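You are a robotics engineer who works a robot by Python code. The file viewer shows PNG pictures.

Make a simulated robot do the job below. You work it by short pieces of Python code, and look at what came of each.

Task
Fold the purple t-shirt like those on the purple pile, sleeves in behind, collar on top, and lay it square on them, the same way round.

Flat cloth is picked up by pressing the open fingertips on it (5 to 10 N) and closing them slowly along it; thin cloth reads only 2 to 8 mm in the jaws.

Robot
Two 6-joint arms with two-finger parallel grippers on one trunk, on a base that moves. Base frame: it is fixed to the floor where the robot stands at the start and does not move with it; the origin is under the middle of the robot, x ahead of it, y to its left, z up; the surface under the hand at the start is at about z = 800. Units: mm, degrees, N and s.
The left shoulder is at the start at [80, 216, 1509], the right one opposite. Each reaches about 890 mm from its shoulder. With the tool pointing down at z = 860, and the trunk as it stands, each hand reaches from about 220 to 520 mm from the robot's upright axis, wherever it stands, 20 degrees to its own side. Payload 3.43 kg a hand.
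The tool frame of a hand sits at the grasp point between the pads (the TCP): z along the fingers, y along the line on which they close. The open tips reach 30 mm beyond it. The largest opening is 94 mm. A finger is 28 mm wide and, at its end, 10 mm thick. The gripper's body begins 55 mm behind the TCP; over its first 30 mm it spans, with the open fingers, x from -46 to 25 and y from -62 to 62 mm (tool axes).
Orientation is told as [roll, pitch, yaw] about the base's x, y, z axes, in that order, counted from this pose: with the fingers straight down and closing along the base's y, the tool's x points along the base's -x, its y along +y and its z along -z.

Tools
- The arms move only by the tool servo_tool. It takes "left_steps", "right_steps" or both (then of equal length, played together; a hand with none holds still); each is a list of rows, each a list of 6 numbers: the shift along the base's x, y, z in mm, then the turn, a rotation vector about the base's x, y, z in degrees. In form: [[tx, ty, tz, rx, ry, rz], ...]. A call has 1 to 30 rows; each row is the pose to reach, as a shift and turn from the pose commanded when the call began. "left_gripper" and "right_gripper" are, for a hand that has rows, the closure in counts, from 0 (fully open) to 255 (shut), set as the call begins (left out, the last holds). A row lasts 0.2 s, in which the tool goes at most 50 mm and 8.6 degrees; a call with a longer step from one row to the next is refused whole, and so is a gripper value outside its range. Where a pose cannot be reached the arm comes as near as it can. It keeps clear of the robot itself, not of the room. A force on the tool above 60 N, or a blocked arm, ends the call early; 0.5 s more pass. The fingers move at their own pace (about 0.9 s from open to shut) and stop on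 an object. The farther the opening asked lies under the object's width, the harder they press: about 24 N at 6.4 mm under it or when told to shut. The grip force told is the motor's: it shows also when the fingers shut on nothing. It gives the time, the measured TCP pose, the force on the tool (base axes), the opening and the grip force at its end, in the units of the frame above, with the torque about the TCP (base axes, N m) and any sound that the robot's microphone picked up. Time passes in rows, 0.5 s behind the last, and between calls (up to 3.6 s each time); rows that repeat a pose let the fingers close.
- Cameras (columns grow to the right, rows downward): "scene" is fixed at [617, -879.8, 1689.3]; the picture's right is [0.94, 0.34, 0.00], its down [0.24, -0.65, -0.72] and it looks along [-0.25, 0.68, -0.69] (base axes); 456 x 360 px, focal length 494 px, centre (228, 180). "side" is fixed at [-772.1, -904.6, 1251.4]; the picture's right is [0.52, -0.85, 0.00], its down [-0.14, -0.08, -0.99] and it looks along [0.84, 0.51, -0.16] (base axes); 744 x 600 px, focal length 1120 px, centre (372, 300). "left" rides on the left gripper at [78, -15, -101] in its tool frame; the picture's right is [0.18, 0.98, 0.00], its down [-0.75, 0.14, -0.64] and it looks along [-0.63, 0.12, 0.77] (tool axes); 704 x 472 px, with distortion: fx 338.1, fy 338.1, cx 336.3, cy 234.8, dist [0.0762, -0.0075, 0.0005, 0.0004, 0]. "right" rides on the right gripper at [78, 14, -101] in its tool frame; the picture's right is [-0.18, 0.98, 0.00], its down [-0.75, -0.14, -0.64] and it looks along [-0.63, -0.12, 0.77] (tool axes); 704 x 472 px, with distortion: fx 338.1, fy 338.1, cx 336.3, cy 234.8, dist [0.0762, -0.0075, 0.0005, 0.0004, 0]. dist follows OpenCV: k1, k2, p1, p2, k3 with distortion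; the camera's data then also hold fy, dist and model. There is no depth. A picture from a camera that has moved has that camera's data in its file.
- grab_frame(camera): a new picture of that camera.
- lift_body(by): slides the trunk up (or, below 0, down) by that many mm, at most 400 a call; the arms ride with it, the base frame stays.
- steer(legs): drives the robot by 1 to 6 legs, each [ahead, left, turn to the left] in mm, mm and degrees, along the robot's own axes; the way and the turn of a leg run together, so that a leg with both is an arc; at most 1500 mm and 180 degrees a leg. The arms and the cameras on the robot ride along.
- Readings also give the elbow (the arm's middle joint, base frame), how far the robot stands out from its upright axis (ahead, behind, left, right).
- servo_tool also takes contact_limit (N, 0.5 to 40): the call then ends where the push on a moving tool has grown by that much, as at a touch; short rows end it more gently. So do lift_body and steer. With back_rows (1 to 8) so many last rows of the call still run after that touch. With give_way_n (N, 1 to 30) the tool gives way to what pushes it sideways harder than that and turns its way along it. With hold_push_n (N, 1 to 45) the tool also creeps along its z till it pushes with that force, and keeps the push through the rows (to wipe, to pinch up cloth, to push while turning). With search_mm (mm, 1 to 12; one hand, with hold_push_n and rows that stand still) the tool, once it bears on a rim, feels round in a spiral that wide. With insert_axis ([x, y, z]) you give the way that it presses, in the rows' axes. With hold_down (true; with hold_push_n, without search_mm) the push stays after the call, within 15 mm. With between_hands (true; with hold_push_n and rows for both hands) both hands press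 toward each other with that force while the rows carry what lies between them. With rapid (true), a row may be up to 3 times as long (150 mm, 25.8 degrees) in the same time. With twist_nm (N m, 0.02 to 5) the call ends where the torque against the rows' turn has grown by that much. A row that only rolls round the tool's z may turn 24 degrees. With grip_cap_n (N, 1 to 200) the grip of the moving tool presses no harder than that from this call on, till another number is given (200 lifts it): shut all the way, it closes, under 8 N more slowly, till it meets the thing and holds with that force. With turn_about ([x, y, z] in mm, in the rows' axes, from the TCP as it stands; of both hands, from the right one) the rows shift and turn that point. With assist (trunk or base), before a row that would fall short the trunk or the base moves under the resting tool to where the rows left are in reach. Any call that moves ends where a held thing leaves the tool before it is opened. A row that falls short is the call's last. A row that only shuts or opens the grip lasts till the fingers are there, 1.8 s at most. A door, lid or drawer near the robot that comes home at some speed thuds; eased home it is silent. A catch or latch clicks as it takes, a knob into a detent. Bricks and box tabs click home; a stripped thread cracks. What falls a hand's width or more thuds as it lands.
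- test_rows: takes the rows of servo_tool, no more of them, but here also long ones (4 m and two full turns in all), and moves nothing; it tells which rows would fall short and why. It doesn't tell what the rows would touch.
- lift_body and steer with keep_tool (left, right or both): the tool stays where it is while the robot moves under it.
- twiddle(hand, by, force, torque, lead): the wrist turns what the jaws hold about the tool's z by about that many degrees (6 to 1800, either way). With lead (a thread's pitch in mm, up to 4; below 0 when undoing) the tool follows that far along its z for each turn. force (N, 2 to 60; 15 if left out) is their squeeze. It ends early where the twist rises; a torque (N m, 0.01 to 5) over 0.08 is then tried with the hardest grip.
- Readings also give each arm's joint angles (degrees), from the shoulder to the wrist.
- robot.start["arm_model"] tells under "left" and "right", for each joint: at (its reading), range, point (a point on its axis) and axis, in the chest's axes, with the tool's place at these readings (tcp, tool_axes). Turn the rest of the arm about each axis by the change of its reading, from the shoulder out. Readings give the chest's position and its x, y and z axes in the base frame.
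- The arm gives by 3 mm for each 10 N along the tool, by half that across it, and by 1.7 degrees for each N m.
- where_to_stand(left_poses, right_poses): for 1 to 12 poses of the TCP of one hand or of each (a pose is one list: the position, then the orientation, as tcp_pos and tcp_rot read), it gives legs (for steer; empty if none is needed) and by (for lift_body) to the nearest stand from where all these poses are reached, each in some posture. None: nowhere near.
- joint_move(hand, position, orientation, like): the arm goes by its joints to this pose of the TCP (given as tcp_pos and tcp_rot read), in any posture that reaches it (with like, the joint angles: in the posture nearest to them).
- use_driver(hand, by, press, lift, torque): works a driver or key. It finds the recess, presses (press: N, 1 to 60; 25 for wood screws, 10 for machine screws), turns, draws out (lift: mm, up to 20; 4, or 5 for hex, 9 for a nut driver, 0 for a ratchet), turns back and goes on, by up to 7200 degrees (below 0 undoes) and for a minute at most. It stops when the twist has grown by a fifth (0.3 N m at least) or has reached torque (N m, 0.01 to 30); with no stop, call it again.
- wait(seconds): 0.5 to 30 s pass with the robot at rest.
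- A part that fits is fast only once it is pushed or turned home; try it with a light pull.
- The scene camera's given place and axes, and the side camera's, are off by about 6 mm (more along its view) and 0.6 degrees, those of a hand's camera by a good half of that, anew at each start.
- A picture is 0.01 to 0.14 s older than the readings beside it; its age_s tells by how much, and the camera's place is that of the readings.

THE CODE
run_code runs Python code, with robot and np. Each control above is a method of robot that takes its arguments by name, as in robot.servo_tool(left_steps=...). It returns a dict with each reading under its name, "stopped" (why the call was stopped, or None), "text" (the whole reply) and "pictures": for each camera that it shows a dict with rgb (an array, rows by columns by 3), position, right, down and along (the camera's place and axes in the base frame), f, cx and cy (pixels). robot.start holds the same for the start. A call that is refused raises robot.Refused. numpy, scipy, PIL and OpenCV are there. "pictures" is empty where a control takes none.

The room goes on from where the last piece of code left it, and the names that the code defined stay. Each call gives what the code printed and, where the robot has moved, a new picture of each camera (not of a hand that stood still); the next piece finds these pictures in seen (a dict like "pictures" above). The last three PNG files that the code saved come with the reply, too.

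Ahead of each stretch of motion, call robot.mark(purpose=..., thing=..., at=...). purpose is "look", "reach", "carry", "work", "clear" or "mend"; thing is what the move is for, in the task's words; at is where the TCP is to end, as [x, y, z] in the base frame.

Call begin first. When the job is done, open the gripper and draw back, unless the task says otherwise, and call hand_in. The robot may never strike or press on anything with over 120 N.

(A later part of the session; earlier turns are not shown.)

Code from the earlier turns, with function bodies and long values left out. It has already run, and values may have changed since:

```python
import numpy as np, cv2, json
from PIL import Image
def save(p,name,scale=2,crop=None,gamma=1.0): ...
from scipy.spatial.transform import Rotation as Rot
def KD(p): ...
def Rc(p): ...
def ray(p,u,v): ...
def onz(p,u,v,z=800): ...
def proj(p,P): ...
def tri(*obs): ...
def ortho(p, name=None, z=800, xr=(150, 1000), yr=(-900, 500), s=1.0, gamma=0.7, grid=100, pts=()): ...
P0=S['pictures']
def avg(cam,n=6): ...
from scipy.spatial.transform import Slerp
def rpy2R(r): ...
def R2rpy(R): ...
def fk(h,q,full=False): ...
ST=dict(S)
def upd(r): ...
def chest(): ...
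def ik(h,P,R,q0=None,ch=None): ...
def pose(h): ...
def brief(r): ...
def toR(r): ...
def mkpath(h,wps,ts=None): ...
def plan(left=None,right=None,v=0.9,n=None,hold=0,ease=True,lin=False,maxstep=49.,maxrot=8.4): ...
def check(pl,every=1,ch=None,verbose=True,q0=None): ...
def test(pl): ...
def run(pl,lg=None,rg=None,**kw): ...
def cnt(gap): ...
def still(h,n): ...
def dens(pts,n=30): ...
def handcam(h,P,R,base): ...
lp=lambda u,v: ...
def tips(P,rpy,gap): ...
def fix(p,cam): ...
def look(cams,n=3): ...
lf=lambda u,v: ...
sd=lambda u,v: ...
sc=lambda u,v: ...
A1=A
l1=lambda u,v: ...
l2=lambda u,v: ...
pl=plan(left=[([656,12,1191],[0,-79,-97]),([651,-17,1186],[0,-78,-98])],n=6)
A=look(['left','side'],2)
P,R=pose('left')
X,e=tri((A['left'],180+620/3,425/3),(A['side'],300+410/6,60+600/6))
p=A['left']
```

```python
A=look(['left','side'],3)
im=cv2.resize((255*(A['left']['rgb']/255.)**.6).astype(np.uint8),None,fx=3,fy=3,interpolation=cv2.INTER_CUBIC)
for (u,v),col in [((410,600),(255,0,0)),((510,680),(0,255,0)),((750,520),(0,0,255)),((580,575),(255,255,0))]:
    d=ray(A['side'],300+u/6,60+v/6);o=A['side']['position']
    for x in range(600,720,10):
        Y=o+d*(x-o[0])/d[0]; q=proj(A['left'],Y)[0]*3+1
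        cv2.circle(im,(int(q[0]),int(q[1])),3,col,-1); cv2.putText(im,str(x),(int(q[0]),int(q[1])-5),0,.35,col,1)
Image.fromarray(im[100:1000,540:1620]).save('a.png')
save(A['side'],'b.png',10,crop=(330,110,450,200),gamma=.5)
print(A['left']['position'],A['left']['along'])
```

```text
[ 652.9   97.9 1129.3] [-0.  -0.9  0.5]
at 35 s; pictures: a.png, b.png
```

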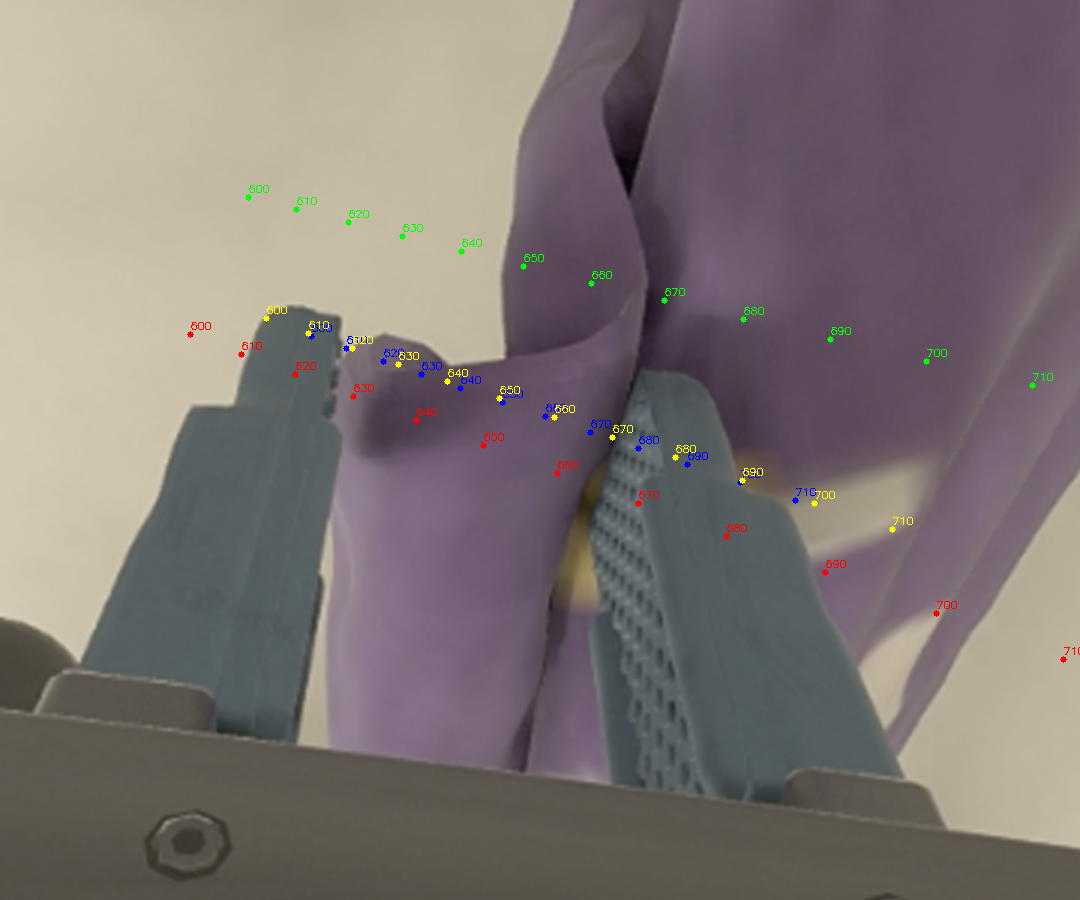

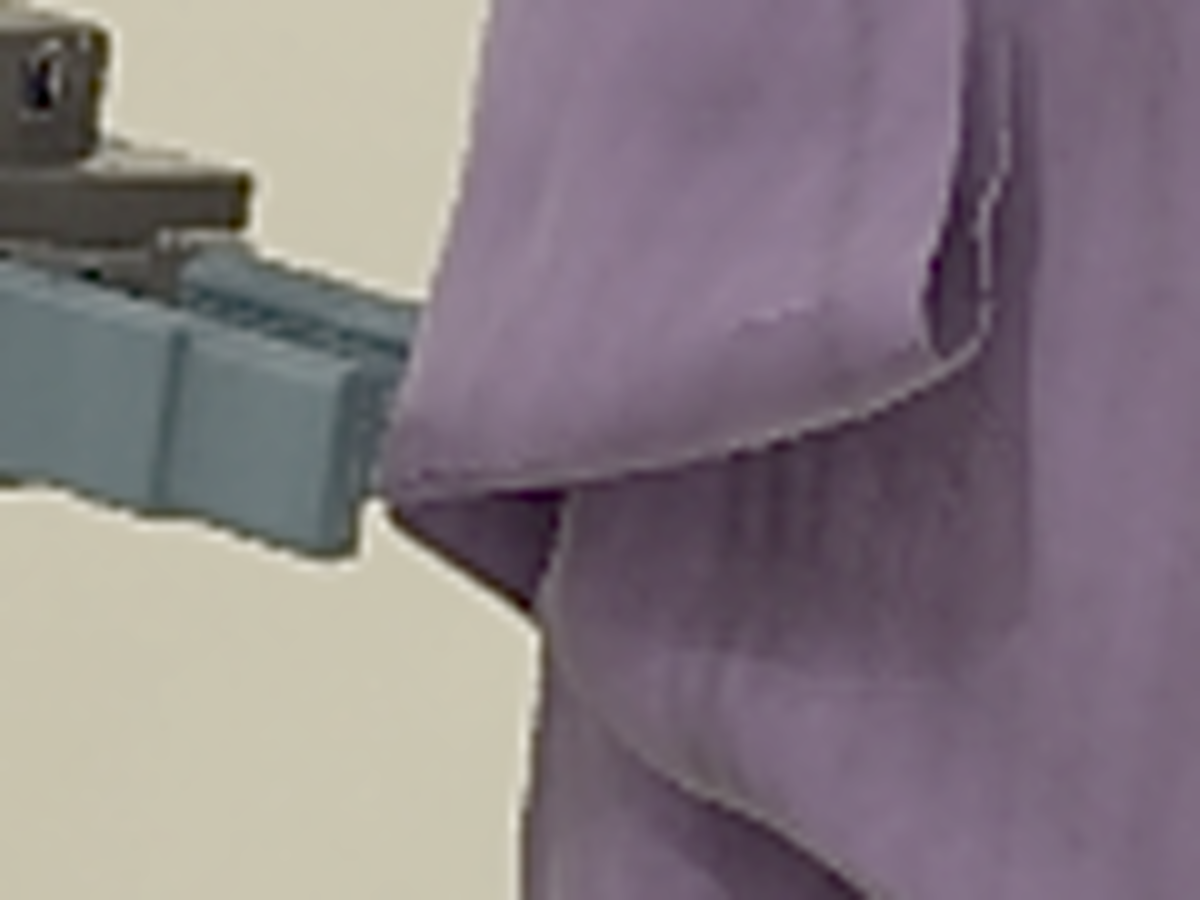

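```python
pl=plan(left=[([650,-43,1184],[0,-78,-96])],n=5); check(pl)
r=run(pl,lg=cnt(52))
A=look(['left','side'],2)
save(A['left'],'a.png',3,crop=(180,0,540,310),gamma=.6)
save(A['side'],'b.png',10,crop=(330,110,450,200),gamma=.5)
```

```text
left rows 5 max err 0.0 at 0 qend [ -5.7  43.7   0.   44.8  78.  -89.9 -91.5] max dq 1.0
t 36.9 stopped: None
  left [649.8, -42.7, 1185.1] [0.2, -77.8, -96.6] F [4.0, 2.1, -1.1] gap 52.0 gf 0.1 q [-5.7, 43.8, 0.0, 44.9, 77.8, -90.4, -91.5]
  right [680.1, -150.9, 1719.6] [-0.6, -85.0, 60.3] F [-6.2, -1.6, -5.9] gap 5.5 gf 2.7 q [12.7, 75.7, 0.0, 83.3, 71.8, -88.5, -20.1]
  chest [0.8, -0.2, 1508.4] [0.5, 4.6, -0.1]
  wall 27.4
at 37 s; pictures: scene, left, side, a.png, b.png
```

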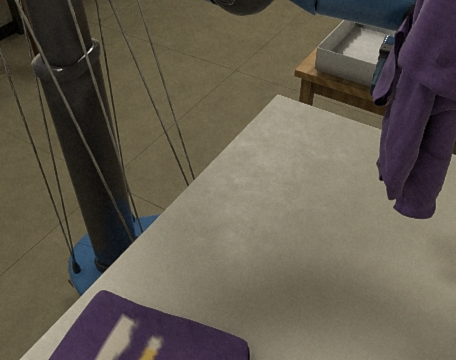

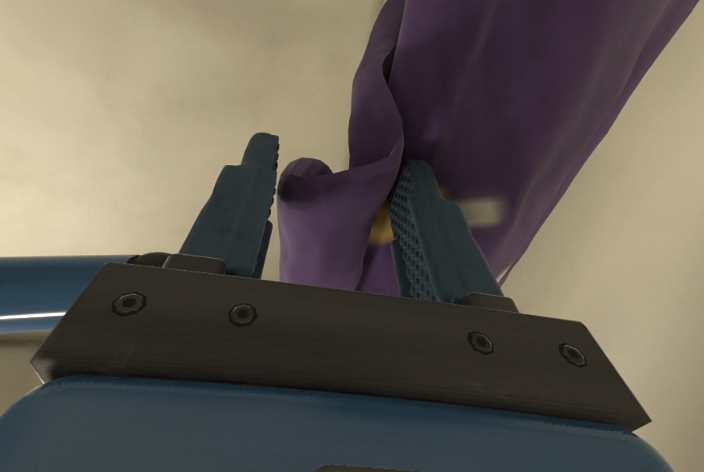

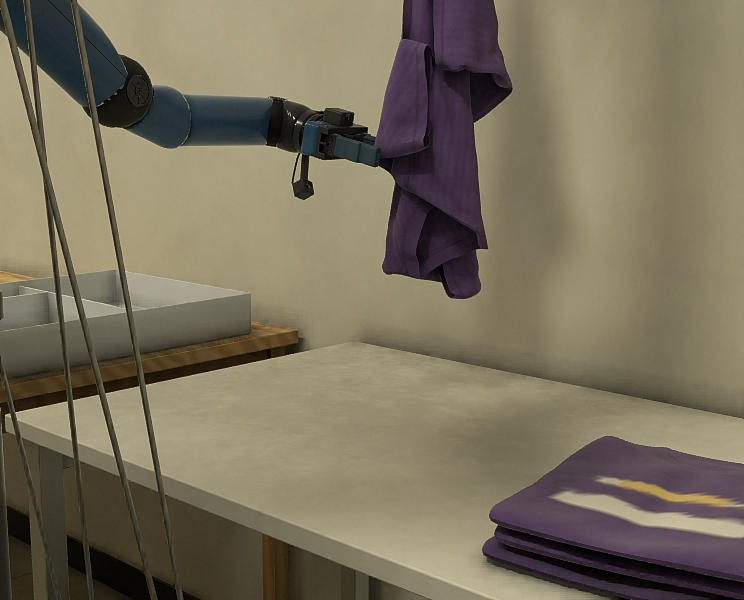

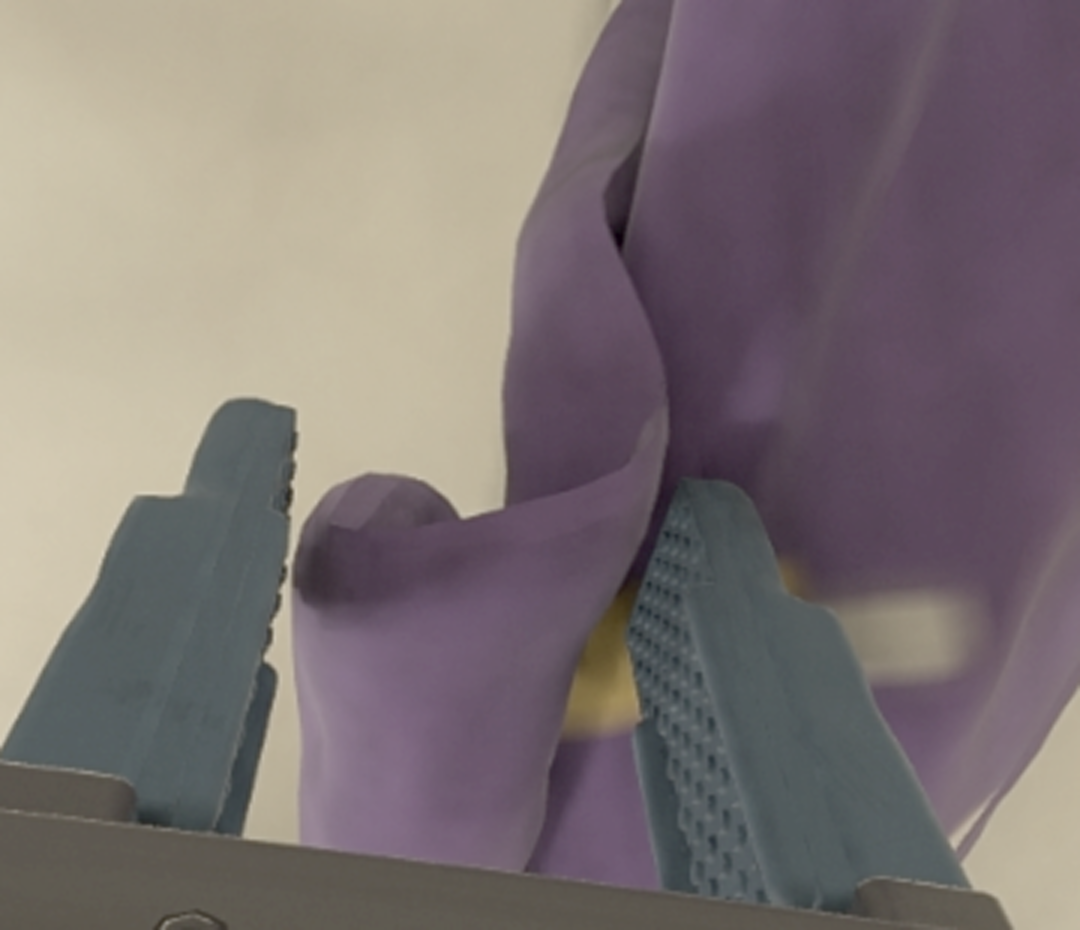

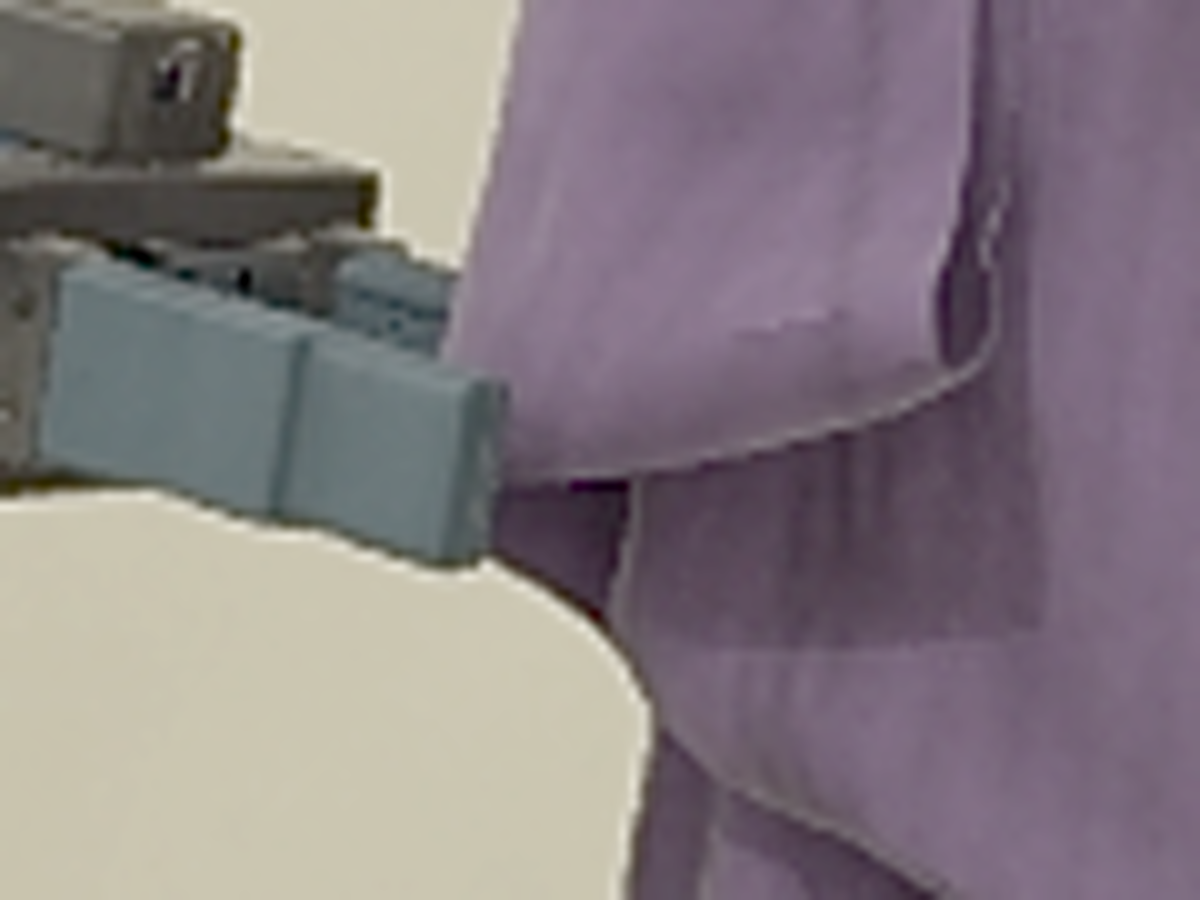

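```python
r=run({'left_steps':[[-1,-2,1,0,0,0],[-2,-4,2,0,0,0],[-3,-5,2,0,0,0],[-4,-5,2,0,0,0],[-4,-5,2,0,0,0]]},lg=255)
A=look(['left','side'],2)
save(A['left'],'a.png',3,crop=(180,0,540,310),gamma=.6)
save(A['side'],'b.png',10,crop=(330,110,450,200),gamma=.5)
```

```text
t 39.0 stopped: None
  left [645.3, -48.2, 1186.9] [-0.9, -77.8, -95.5] F [2.6, 0.9, -1.1] gap 7.8 gf 13.8 q [-6.3, 42.7, 0.0, 47.4, 77.8, -90.2, -89.8]
  right [680.1, -150.9, 1719.6] [-0.6, -85.0, 60.3] F [-6.2, -1.6, -5.9] gap 5.5 gf 2.6 q [12.7, 75.7, 0.0, 83.3, 71.8, -88.5, -20.1]
  chest [0.9, -0.1, 1508.4] [0.5, 4.6, -0.1]
  wall 27.9
at 39 s; pictures: scene, left, side, a.png, b.png
```

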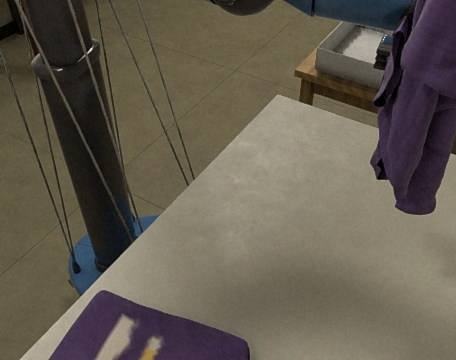

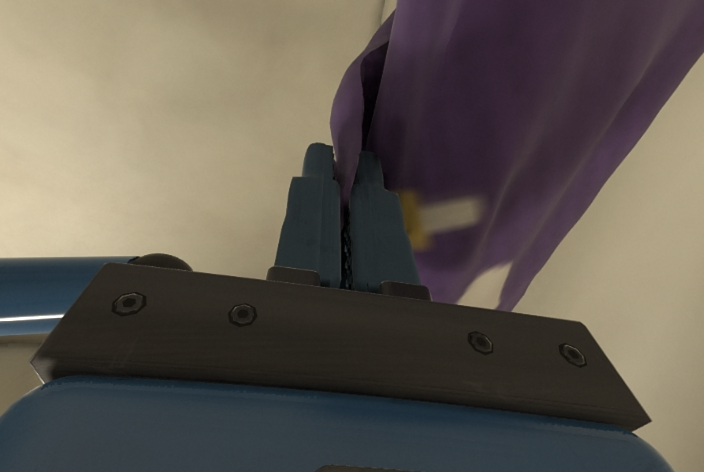

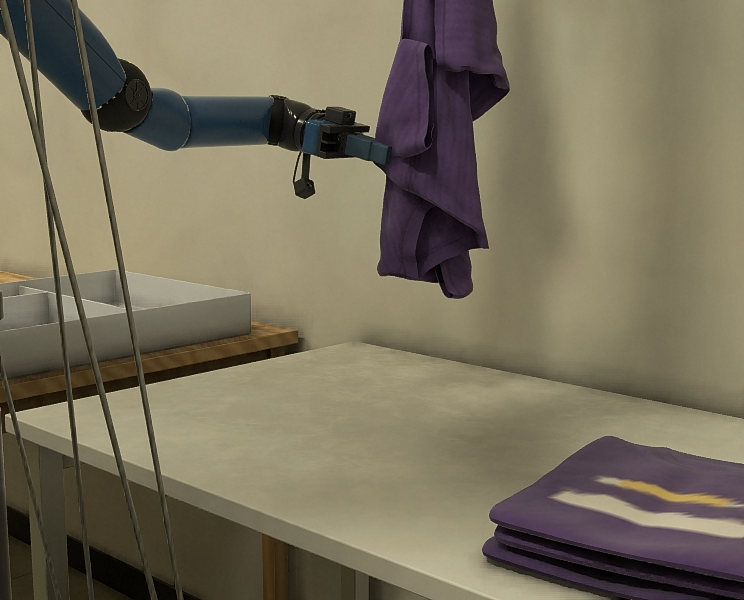

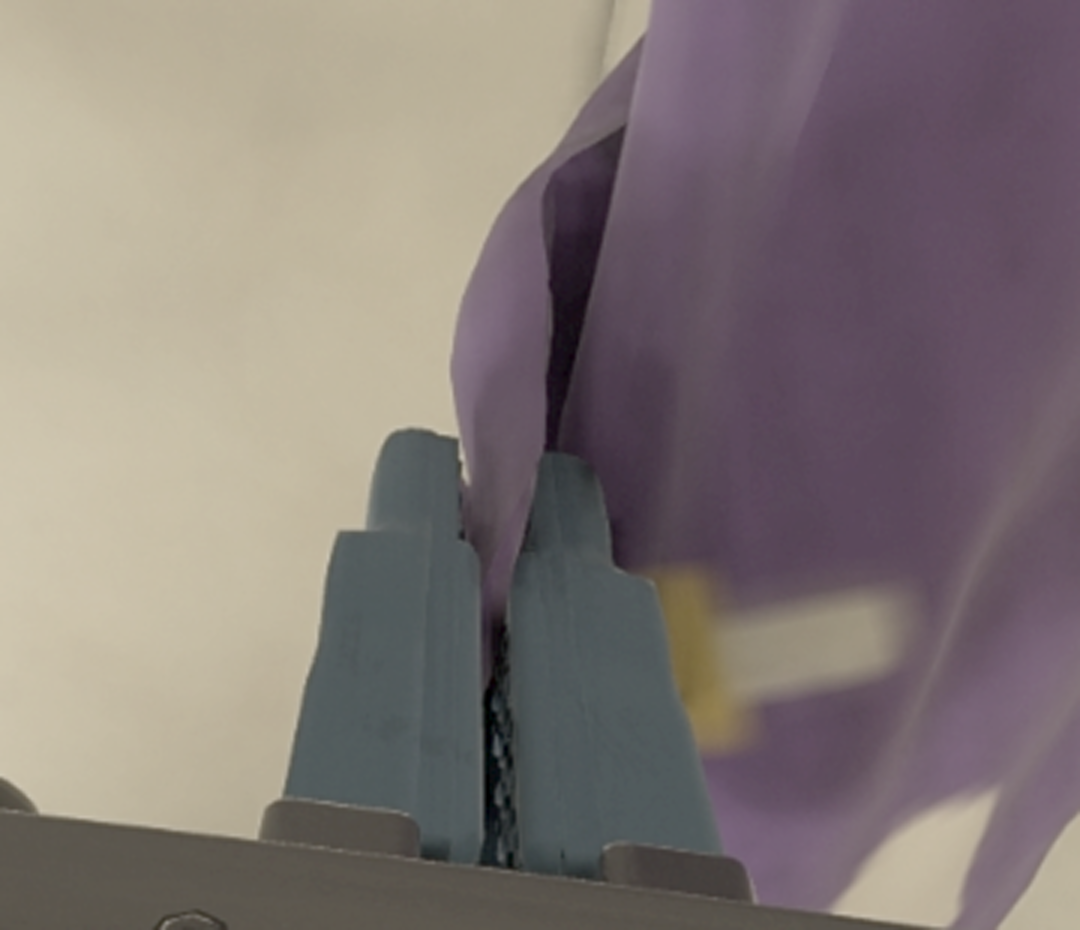

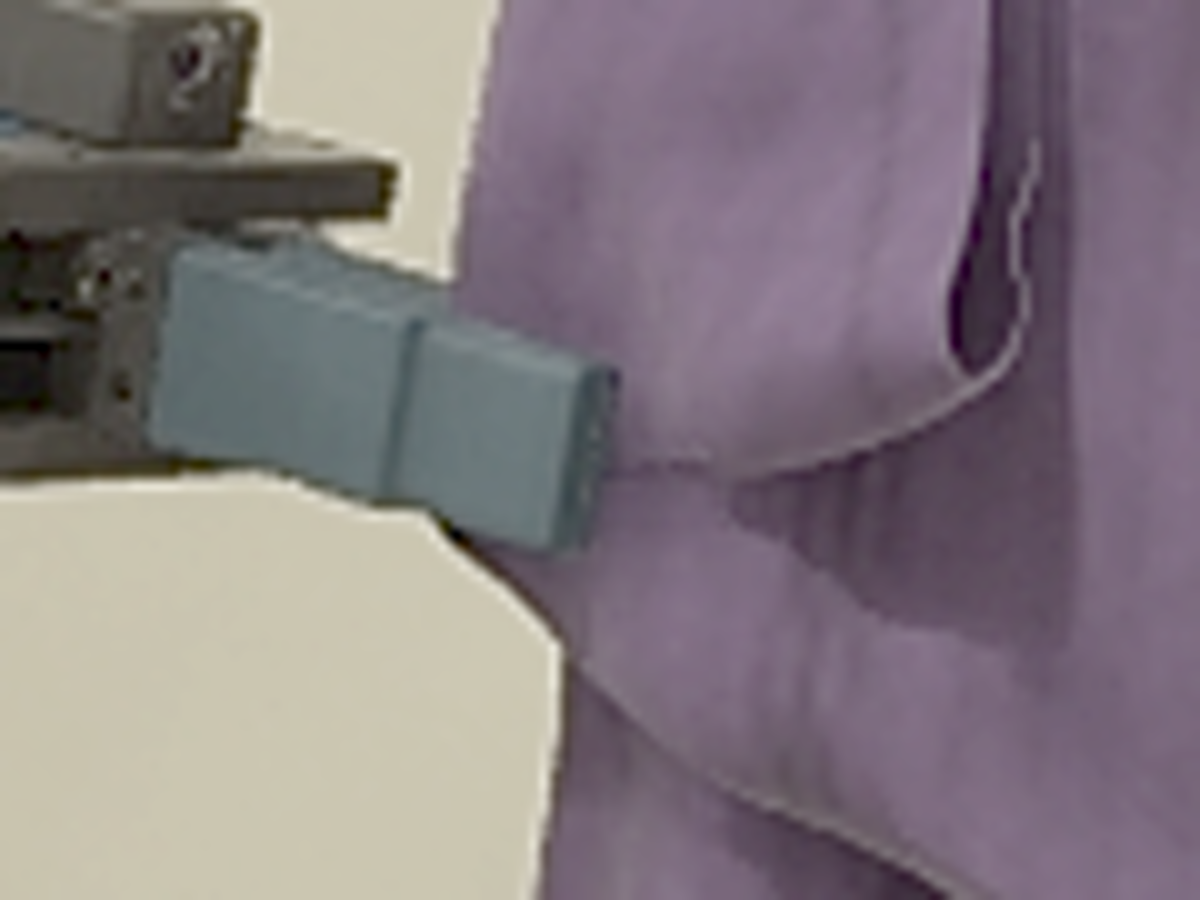

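```python
def Ry(a): return Rot.from_euler('y',a,degrees=True).as_matrix()
def Rz(a): return Rot.from_euler('z',a,degrees=True).as_matrix()
def Rx(a): return Rot.from_euler('x',a,degrees=True).as_matrix()
def slerp(Ra,Rb,t): return Slerp([0,1],Rot.from_matrix([Ra,Rb]))(t).as_matrix()
def tip(h,d=22): P,R=pose(h); return P+d*R[:,2]
def tcp(T,R,d=22): return np.array(T,float)-d*R[:,2]
TL,TR=tip('left'),tip('right'); print(TL,TR,np.linalg.norm(TL-TR))
RL0,RR0=pose('left')[1],pose('right')[1]
RL1=Ry(-75)@rpy2R([0,0,-90]); RR1=Ry(-75)@rpy2R([0,0,90])
m0=(TL+TR)/2; m1=np.array([640,0,1480.]); d0=(TL-TR)/np.linalg.norm(TL-TR); d1=np.array([0,1,.05]);d1/=np.linalg.norm(d1)
wl=[];wr=[]
for t_,D in[(.25,520),(.5,505),(.75,510),(1,525)]:
    om=np.arccos(d0@d1); d=(np.sin((1-t_)*om)*d0+np.sin(t_*om)*d1)/np.sin(om); m=m0+(m1-m0)*t_
    a,b=slerp(RL0,RL1,t_),slerp(RR0,RR1,t_)
    wl.append((tcp(m+d*D/2,a),a)); wr.append((tcp(m-d*D/2,b),b))
pl=plan(left=wl,right=wr,v=.7); check(pl); t=test(pl)
sc0=P0['scenec']; sd0=P0['sidec']
for uv in[(278,95),(200,175),(100,279),(22,357)]: print('edge',onz(sc0,*uv))
for uv in[(4,416),(120,464),(300,534),(460,597),(356,342),(740,415)]: print('edge s',onz(sd0,*uv))
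for uv in[(300,102),(450,152)]: print('left end',onz(sc0,*uv))
print('cable',tri((sc0,133,230),(sd0,150,560)))
```

```text
[ 642.9  -69.6 1182.3] [ 691.2 -132.  1717.7] 541.2124223419413
left rows 19 max err 0.0 at 0 qend [  7.8  38.    0.  132.1   7.6 -95.1 -91.4] max dq 10.0
right rows 19 max err 0.0 at 0 qend [  7.8  33.5   0.  132.6   7.5 -91.1 -91.9] max dq 5.0
every row is in reach
edge [329.8 409.8 800. ]
edge [232.7 -18.3 800. ]
edge [ 149.7 -396.   800. ]
edge [  99.4 -602.4  800. ]
edge s [320.4 391.6 800. ]
edge s [245.1  88.6 800. ]
edge s [ 171.4 -241.9  800. ]
edge s [ 122.  -457.7  800. ]
edge s [1050.7  240.6  800. ]
edge s [ 911.3 -524.4  800. ]
left end [405.  395.4 800. ]
left end [855.  299.4 800. ]
cable (array([  92.4, -148.7,  742.9]), [49.8, 49.8])
at 40 s; pictures: scene, side
```

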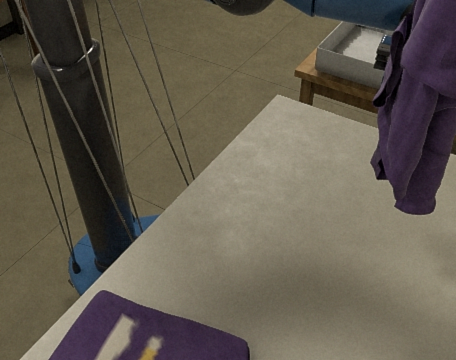

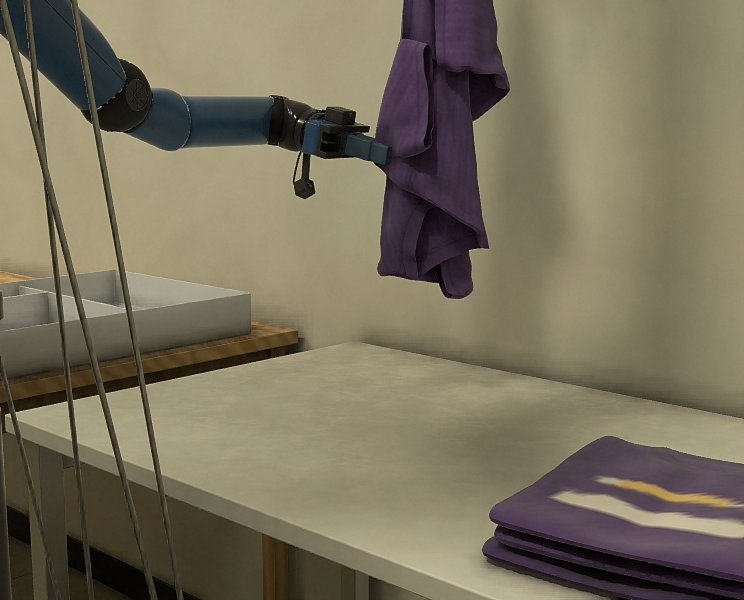

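```python
robot.mark(purpose='work',thing='purple t-shirt',at=[620,262,1495])
r=run(pl)
```

```text
t 44.1 stopped: None
  left [618.5, 262.7, 1499.2] [75.3, 0.3, -89.9] F [2.8, 0.2, -4.1] gap 7.5 gf 12.6 q [7.8, 37.9, 0.0, 132.3, 7.4, -94.9, -91.6]
  right [618.2, -262.0, 1473.0] [-74.6, 0.1, 89.9] F [-5.6, -1.2, -3.1] gap 3.8 gf 23.4 q [7.7, 33.8, 0.0, 132.6, 7.3, -91.9, -91.9]
  chest [0.7, -0.0, 1508.4] [0.5, 4.6, -0.1]
  wall 68.3
at 44 s; pictures: scene, right, left, side
```

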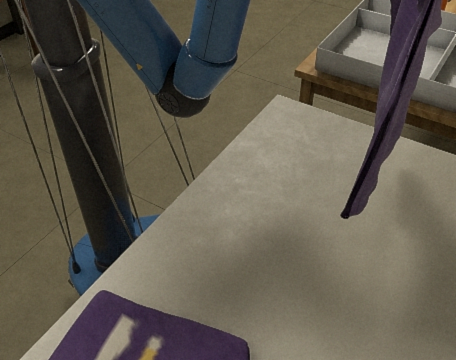

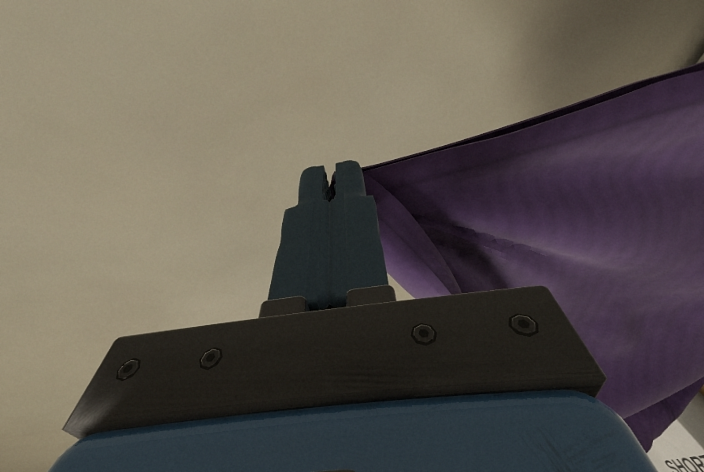

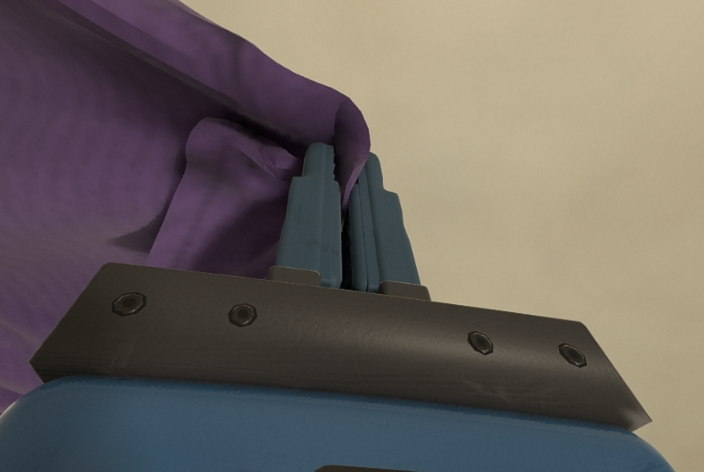

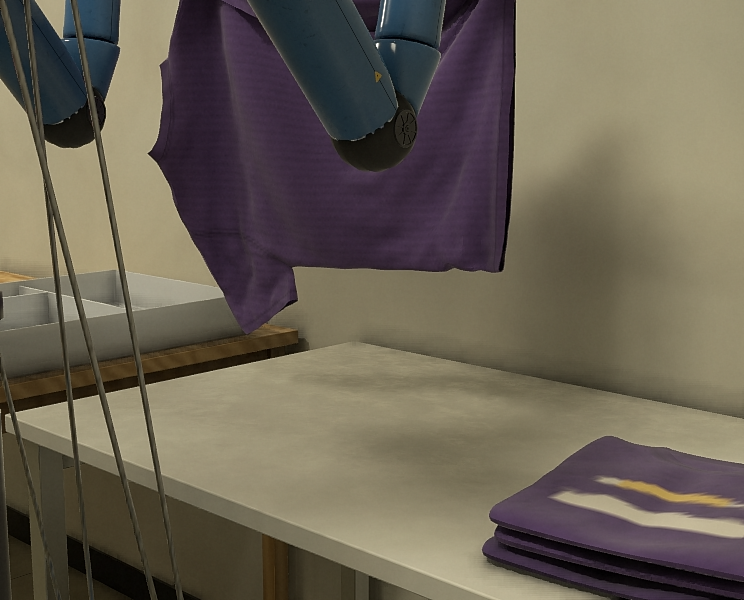

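```python
A=look(['side','scene','left','right'],3)
def onx(p,u,v,x):
    d=ray(p,u,v); o=np.array(p['position'],float); return o+d*(x-o[0])/d[0]
for n,uv in dict(H2=(503,271),armpit=(294,267),cuffin=(298,301),cuffout=(247,334),shoulder=(210,272),neck2=(149,152),neck1=(161,64)).items(): print(n,onx(A['side'],*uv,640))
save(A['side'],'a.png',3,crop=(130,0,540,350),gamma=.55)
save(A['left'],'b.png',2,gamma=.55)
save(A['right'],'c.png',3,crop=(280,40,704,330),gamma=.5)
```

```text
H2 [ 640.  -256.  1028.2]
armpit [ 640.    96.  1006.5]
cuffin [640.   88.8 954. ]
cuffout [640.  188.9 891. ]
shoulder [640.  262.6 985.4]
neck2 [ 640.   387.2 1175.4]
neck1 [ 640.   356.2 1317.1]
at 47 s; pictures: a.png, b.png, c.png
```

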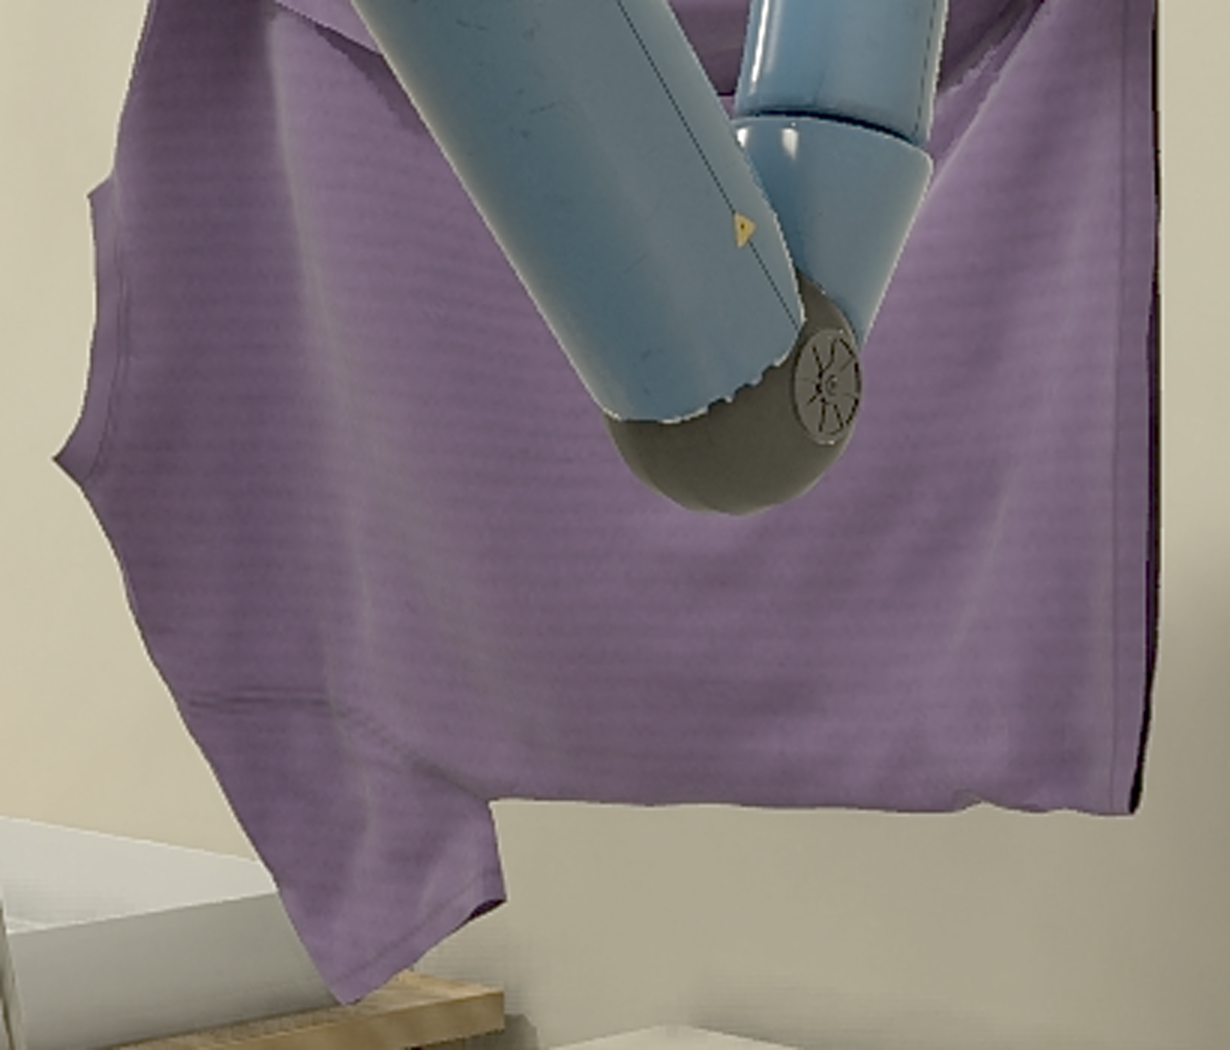

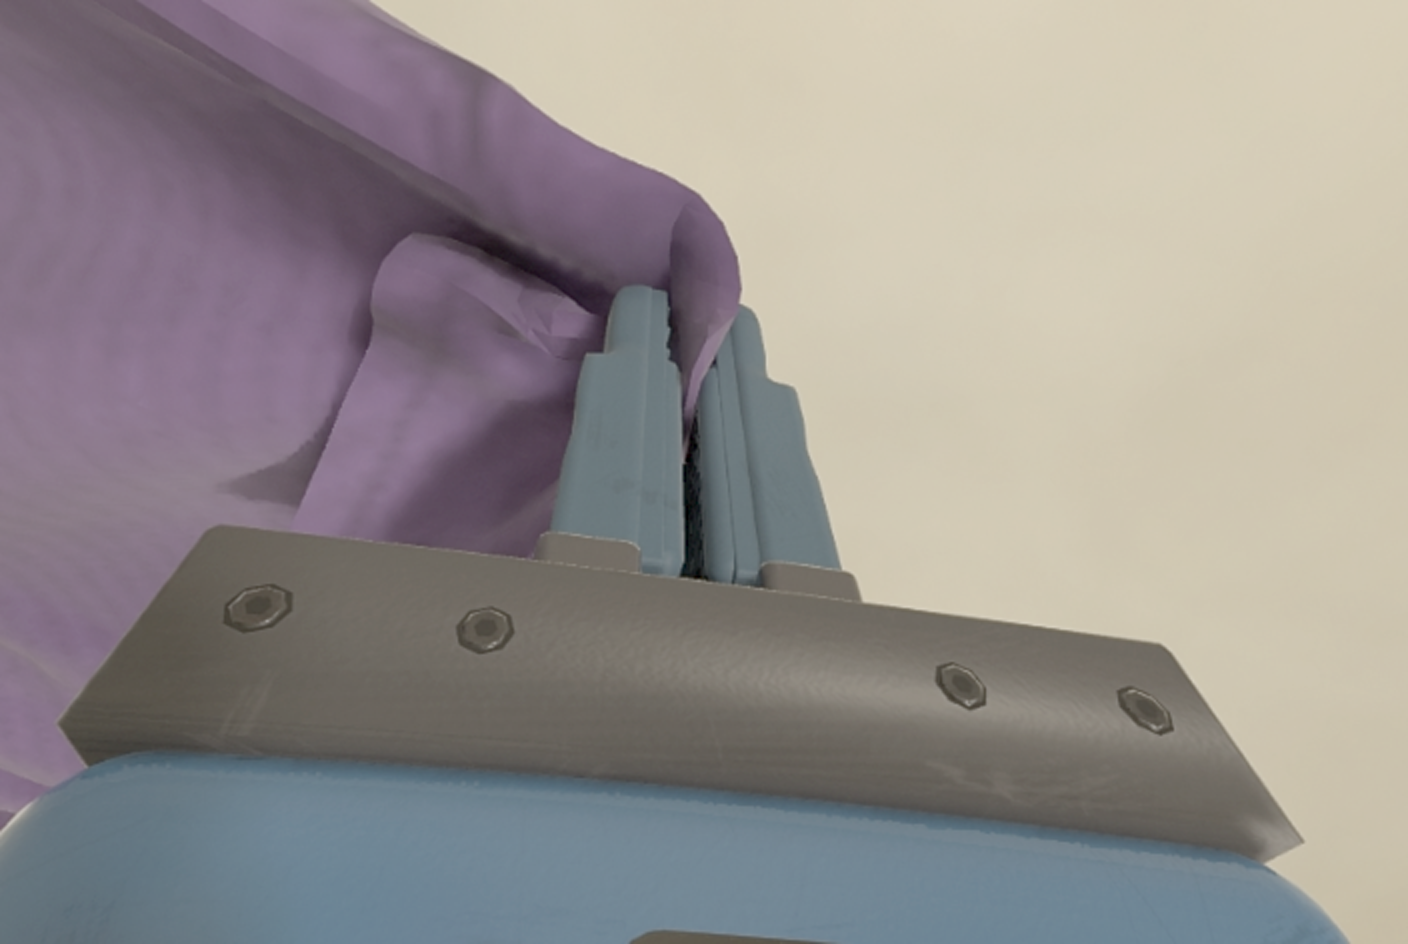

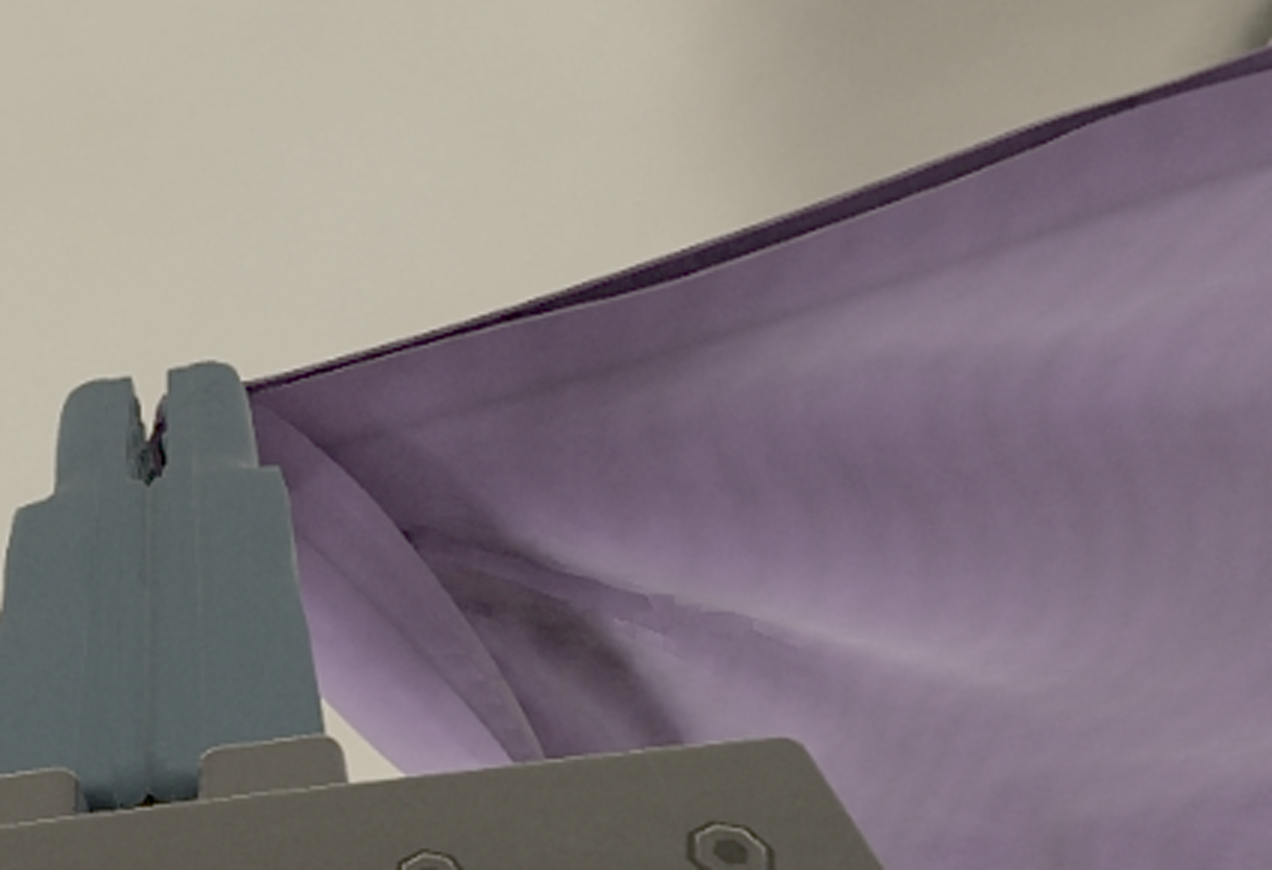

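```python
HD=-12.5; RT=Rz(HD)
def TW(u,w,z): return RT@np.array([u,w,z],float)
def WT(P): return RT.T@np.array(P,float)
print('floor limit',onz(sc0,10,35,0))
# offline reach check for the later stages
for zc,ub,pts in[(1508,-390,[(170,1400,72),(170,1300,62)]),(1300,-390,[(170,1100,62),(170,1050,58)]),(1300,0,[(560,1050,58),(700,950,55),(790,880,52),(640,835,45)])]:
    ch=(TW(ub,42,zc),RT)
    for u,z,th in pts:
        o=[]
        for h,s_,q0 in(('left',1,ST['left_joint angles']),('right',-1,ST['right_joint angles'])):
            R=RT@Ry(-th)@rpy2R([0,0,-90*s_]); o.append(ik(h,tcp(TW(u,42+s_*276,z),R),R,q0,ch))
        print(zc,ub,u,z,o)
robot.mark(purpose='carry',thing='purple t-shirt',at=[round(x) for x in TW(230,42-262,1473)])
r=upd(robot.steer(legs=[[-383,80,-12.4]])); brief(r)
print(WT(tip('left')),WT(tip('right')),WT(ST['chest position']))
```

```text
floor limit [-1924.9  1658.7     0. ]
1508 -390 170 1400 [(array([ 12.9,  18.1,   0. , 145.8,  12.2, -92.3, -93.6]), 0.0), (array([ 12.9,  18.1,   0. , 145.8,  12.3, -92.3, -93.5]), 0.0)]
1508 -390 170 1300 [(array([ 12.2,   8.3,   0. , 140.2,  10.8, -87.1, -96.3]), 0.0), (array([ 12.2,   8.3,   0. , 140.2,  10.8, -87.1, -96.3]), 0.0)]
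1300 -390 170 1100 [(array([ 12.2,   9.6,   0. , 140.7,  10.7, -88.9, -96. ]), 0.0), (array([ 12.2,   9.6,   0. , 140.7,  10.8, -88.9, -96. ]), 0.0)]
1300 -390 170 1050 [(array([ 11.9,   5.2,   0. , 136.9,  10.1, -84.7, -97.3]), 0.0), (array([ 11.9,   5.2,   0. , 136.9,  10.1, -84.7, -97.3]), 0.0)]
1300 0 560 1050 [(array([ 11.9,   5.2,   0. , 136.9,  10.1, -84.7, -97.3]), 0.0), (array([ 11.9,   5.2,   0. , 136.9,  10.1, -84.7, -97.3]), 0.0)]
1300 0 700 950 [(array([  7.9,  16.9,   0. , 101.1,   7.2, -63.4, -97.8]), 0.0), (array([  7.9,  16.9,   0. , 101.1,   7.3, -63.4, -97.8]), 0.0)]
1300 0 790 880 [(array([  6.5,  30.4,   0. ,  68.7,   6.9, -47.4, -98.7]), 0.0), (array([  6.5,  30.4,   0. ,  68.6,   7. , -47.4, -98.7]), 0.0)]
1300 0 640 835 [(array([  8.6,   8.2,   0. ,  97.2,   6.9, -60.9, -99.5]), 0.0), (array([  8.6,   8.2,   0. ,  97.2,   7. , -60.9, -99.5]), 0.0)]
t 49.9 stopped: None
  left [285.1, 249.4, 1500.1] [75.4, 0.3, -101.8] F [3.2, 0.1, -2.7] gap 7.5 gf 12.4 q [7.8, 37.8, 0.0, 132.2, 7.4, -94.8, -91.6]
  right [176.5, -263.3, 1473.7] [-75.0, 0.3, 78.0] F [-6.0, 0.5, -3.9] gap 3.8 gf 24.3 q [7.6, 33.5, 0.0, 132.7, 7.2, -91.3, -92.1]
  chest [-373.7, 120.1, 1508.4] [-370.3, 114.9, -11.9]
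[ 245.6  305.5 1494.6] [ 250.6 -218.7 1468. ] [-390.8   36.4 1508.4]
at 50 s; pictures: scene, right, left, side
```

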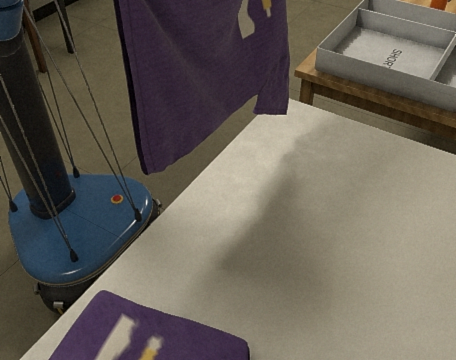

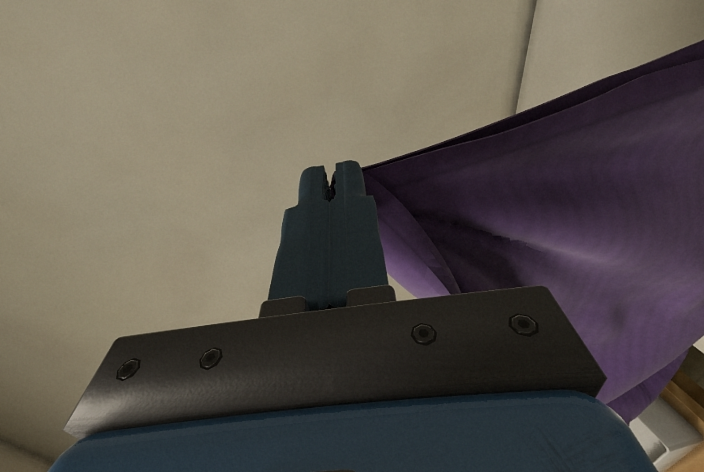

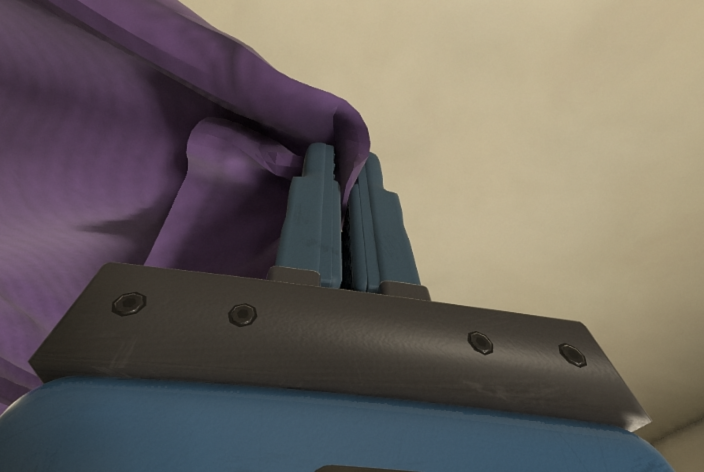

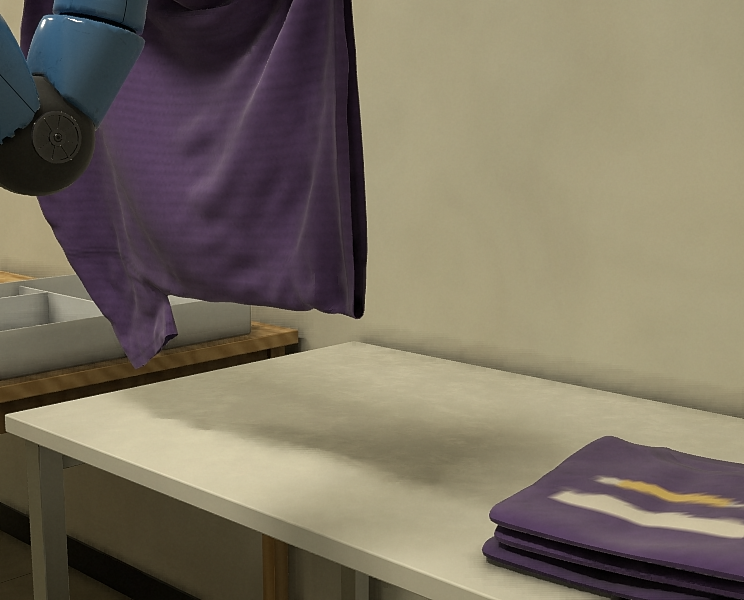

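```python
def RH(h,th,yaw=None): 
    return RT@Ry(-th)@rpy2R([0,0,(-90 if h=='left' else 90) if yaw is None else yaw])
def wp(h,u,w,z,th,yaw=None):
    R=RH(h,th,yaw); return (tcp(TW(u,w,z),R),R)
pl=plan(left=[wp('left',175,313,1460,72),wp('left',162,315,1345,62)],right=[wp('right',175,-232,1410,72),wp('right',162,-234,1285,62)],v=.55); check(pl); t=test(pl)
if 'short' not in t['text']:
    robot.mark(purpose='work',thing='purple t-shirt',at=[round(x) for x in TW(150,-234,1090)])
    r=run(pl)
    if not r['stopped']:
        r=upd(robot.lift_body(by=-208)); brief(r)
print(WT(tip('left')),WT(tip('right')),WT(ST['chest position']))
```

```text
left rows 9 max err 0.0 at 0 qend [ 12.2  15.3   0.  143.3  11.3 -97.2 -94.7] max dq 4.0
right rows 9 max err 0.0 at 0 qend [ 12.2   4.5   0.  141.   10.3 -84.2 -96.6] max dq 5.0
every row is in reach
t 55.9 stopped: None
  left [209.5, 275.9, 1353.4] [62.1, -0.2, -102.6] F [2.3, -0.9, -0.1] gap 7.5 gf 12.8 q [12.3, 15.0, 0.0, 143.4, 11.6, -96.8, -94.6]
  right [90.9, -259.7, 1294.0] [-61.9, 0.1, 77.7] F [-5.5, -0.2, -2.9] gap 3.5 gf 24.4 q [12.3, 4.5, 0.0, 141.0, 10.5, -84.2, -96.8]
  chest [-371.1, 119.3, 1508.4] [-370.1, 114.8, -11.9]
  wall 29.7
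t 59.0 stopped: None
  left [209.0, 275.9, 1146.9] [62.1, -0.2, -102.6] F [1.1, -1.0, -0.8] gap 7.5 gf 12.8 q [12.3, 15.2, 0.0, 143.4, 11.7, -97.0, -94.6]
  right [90.6, -259.9, 1087.1] [-61.9, 0.1, 77.7] F [-4.5, -0.7, -3.6] gap 3.5 gf 24.1 q [12.3, 4.7, 0.0, 141.0, 10.5, -84.4, -96.8]
  chest [-371.7, 119.3, 1300.5] [-370.1, 114.8, -11.9]
[ 163.8  314.5 1136.6] [ 164.1 -234.1 1076.7] [-388.7   36.  1300.5]
at 59 s; pictures: scene, right, left, side
```

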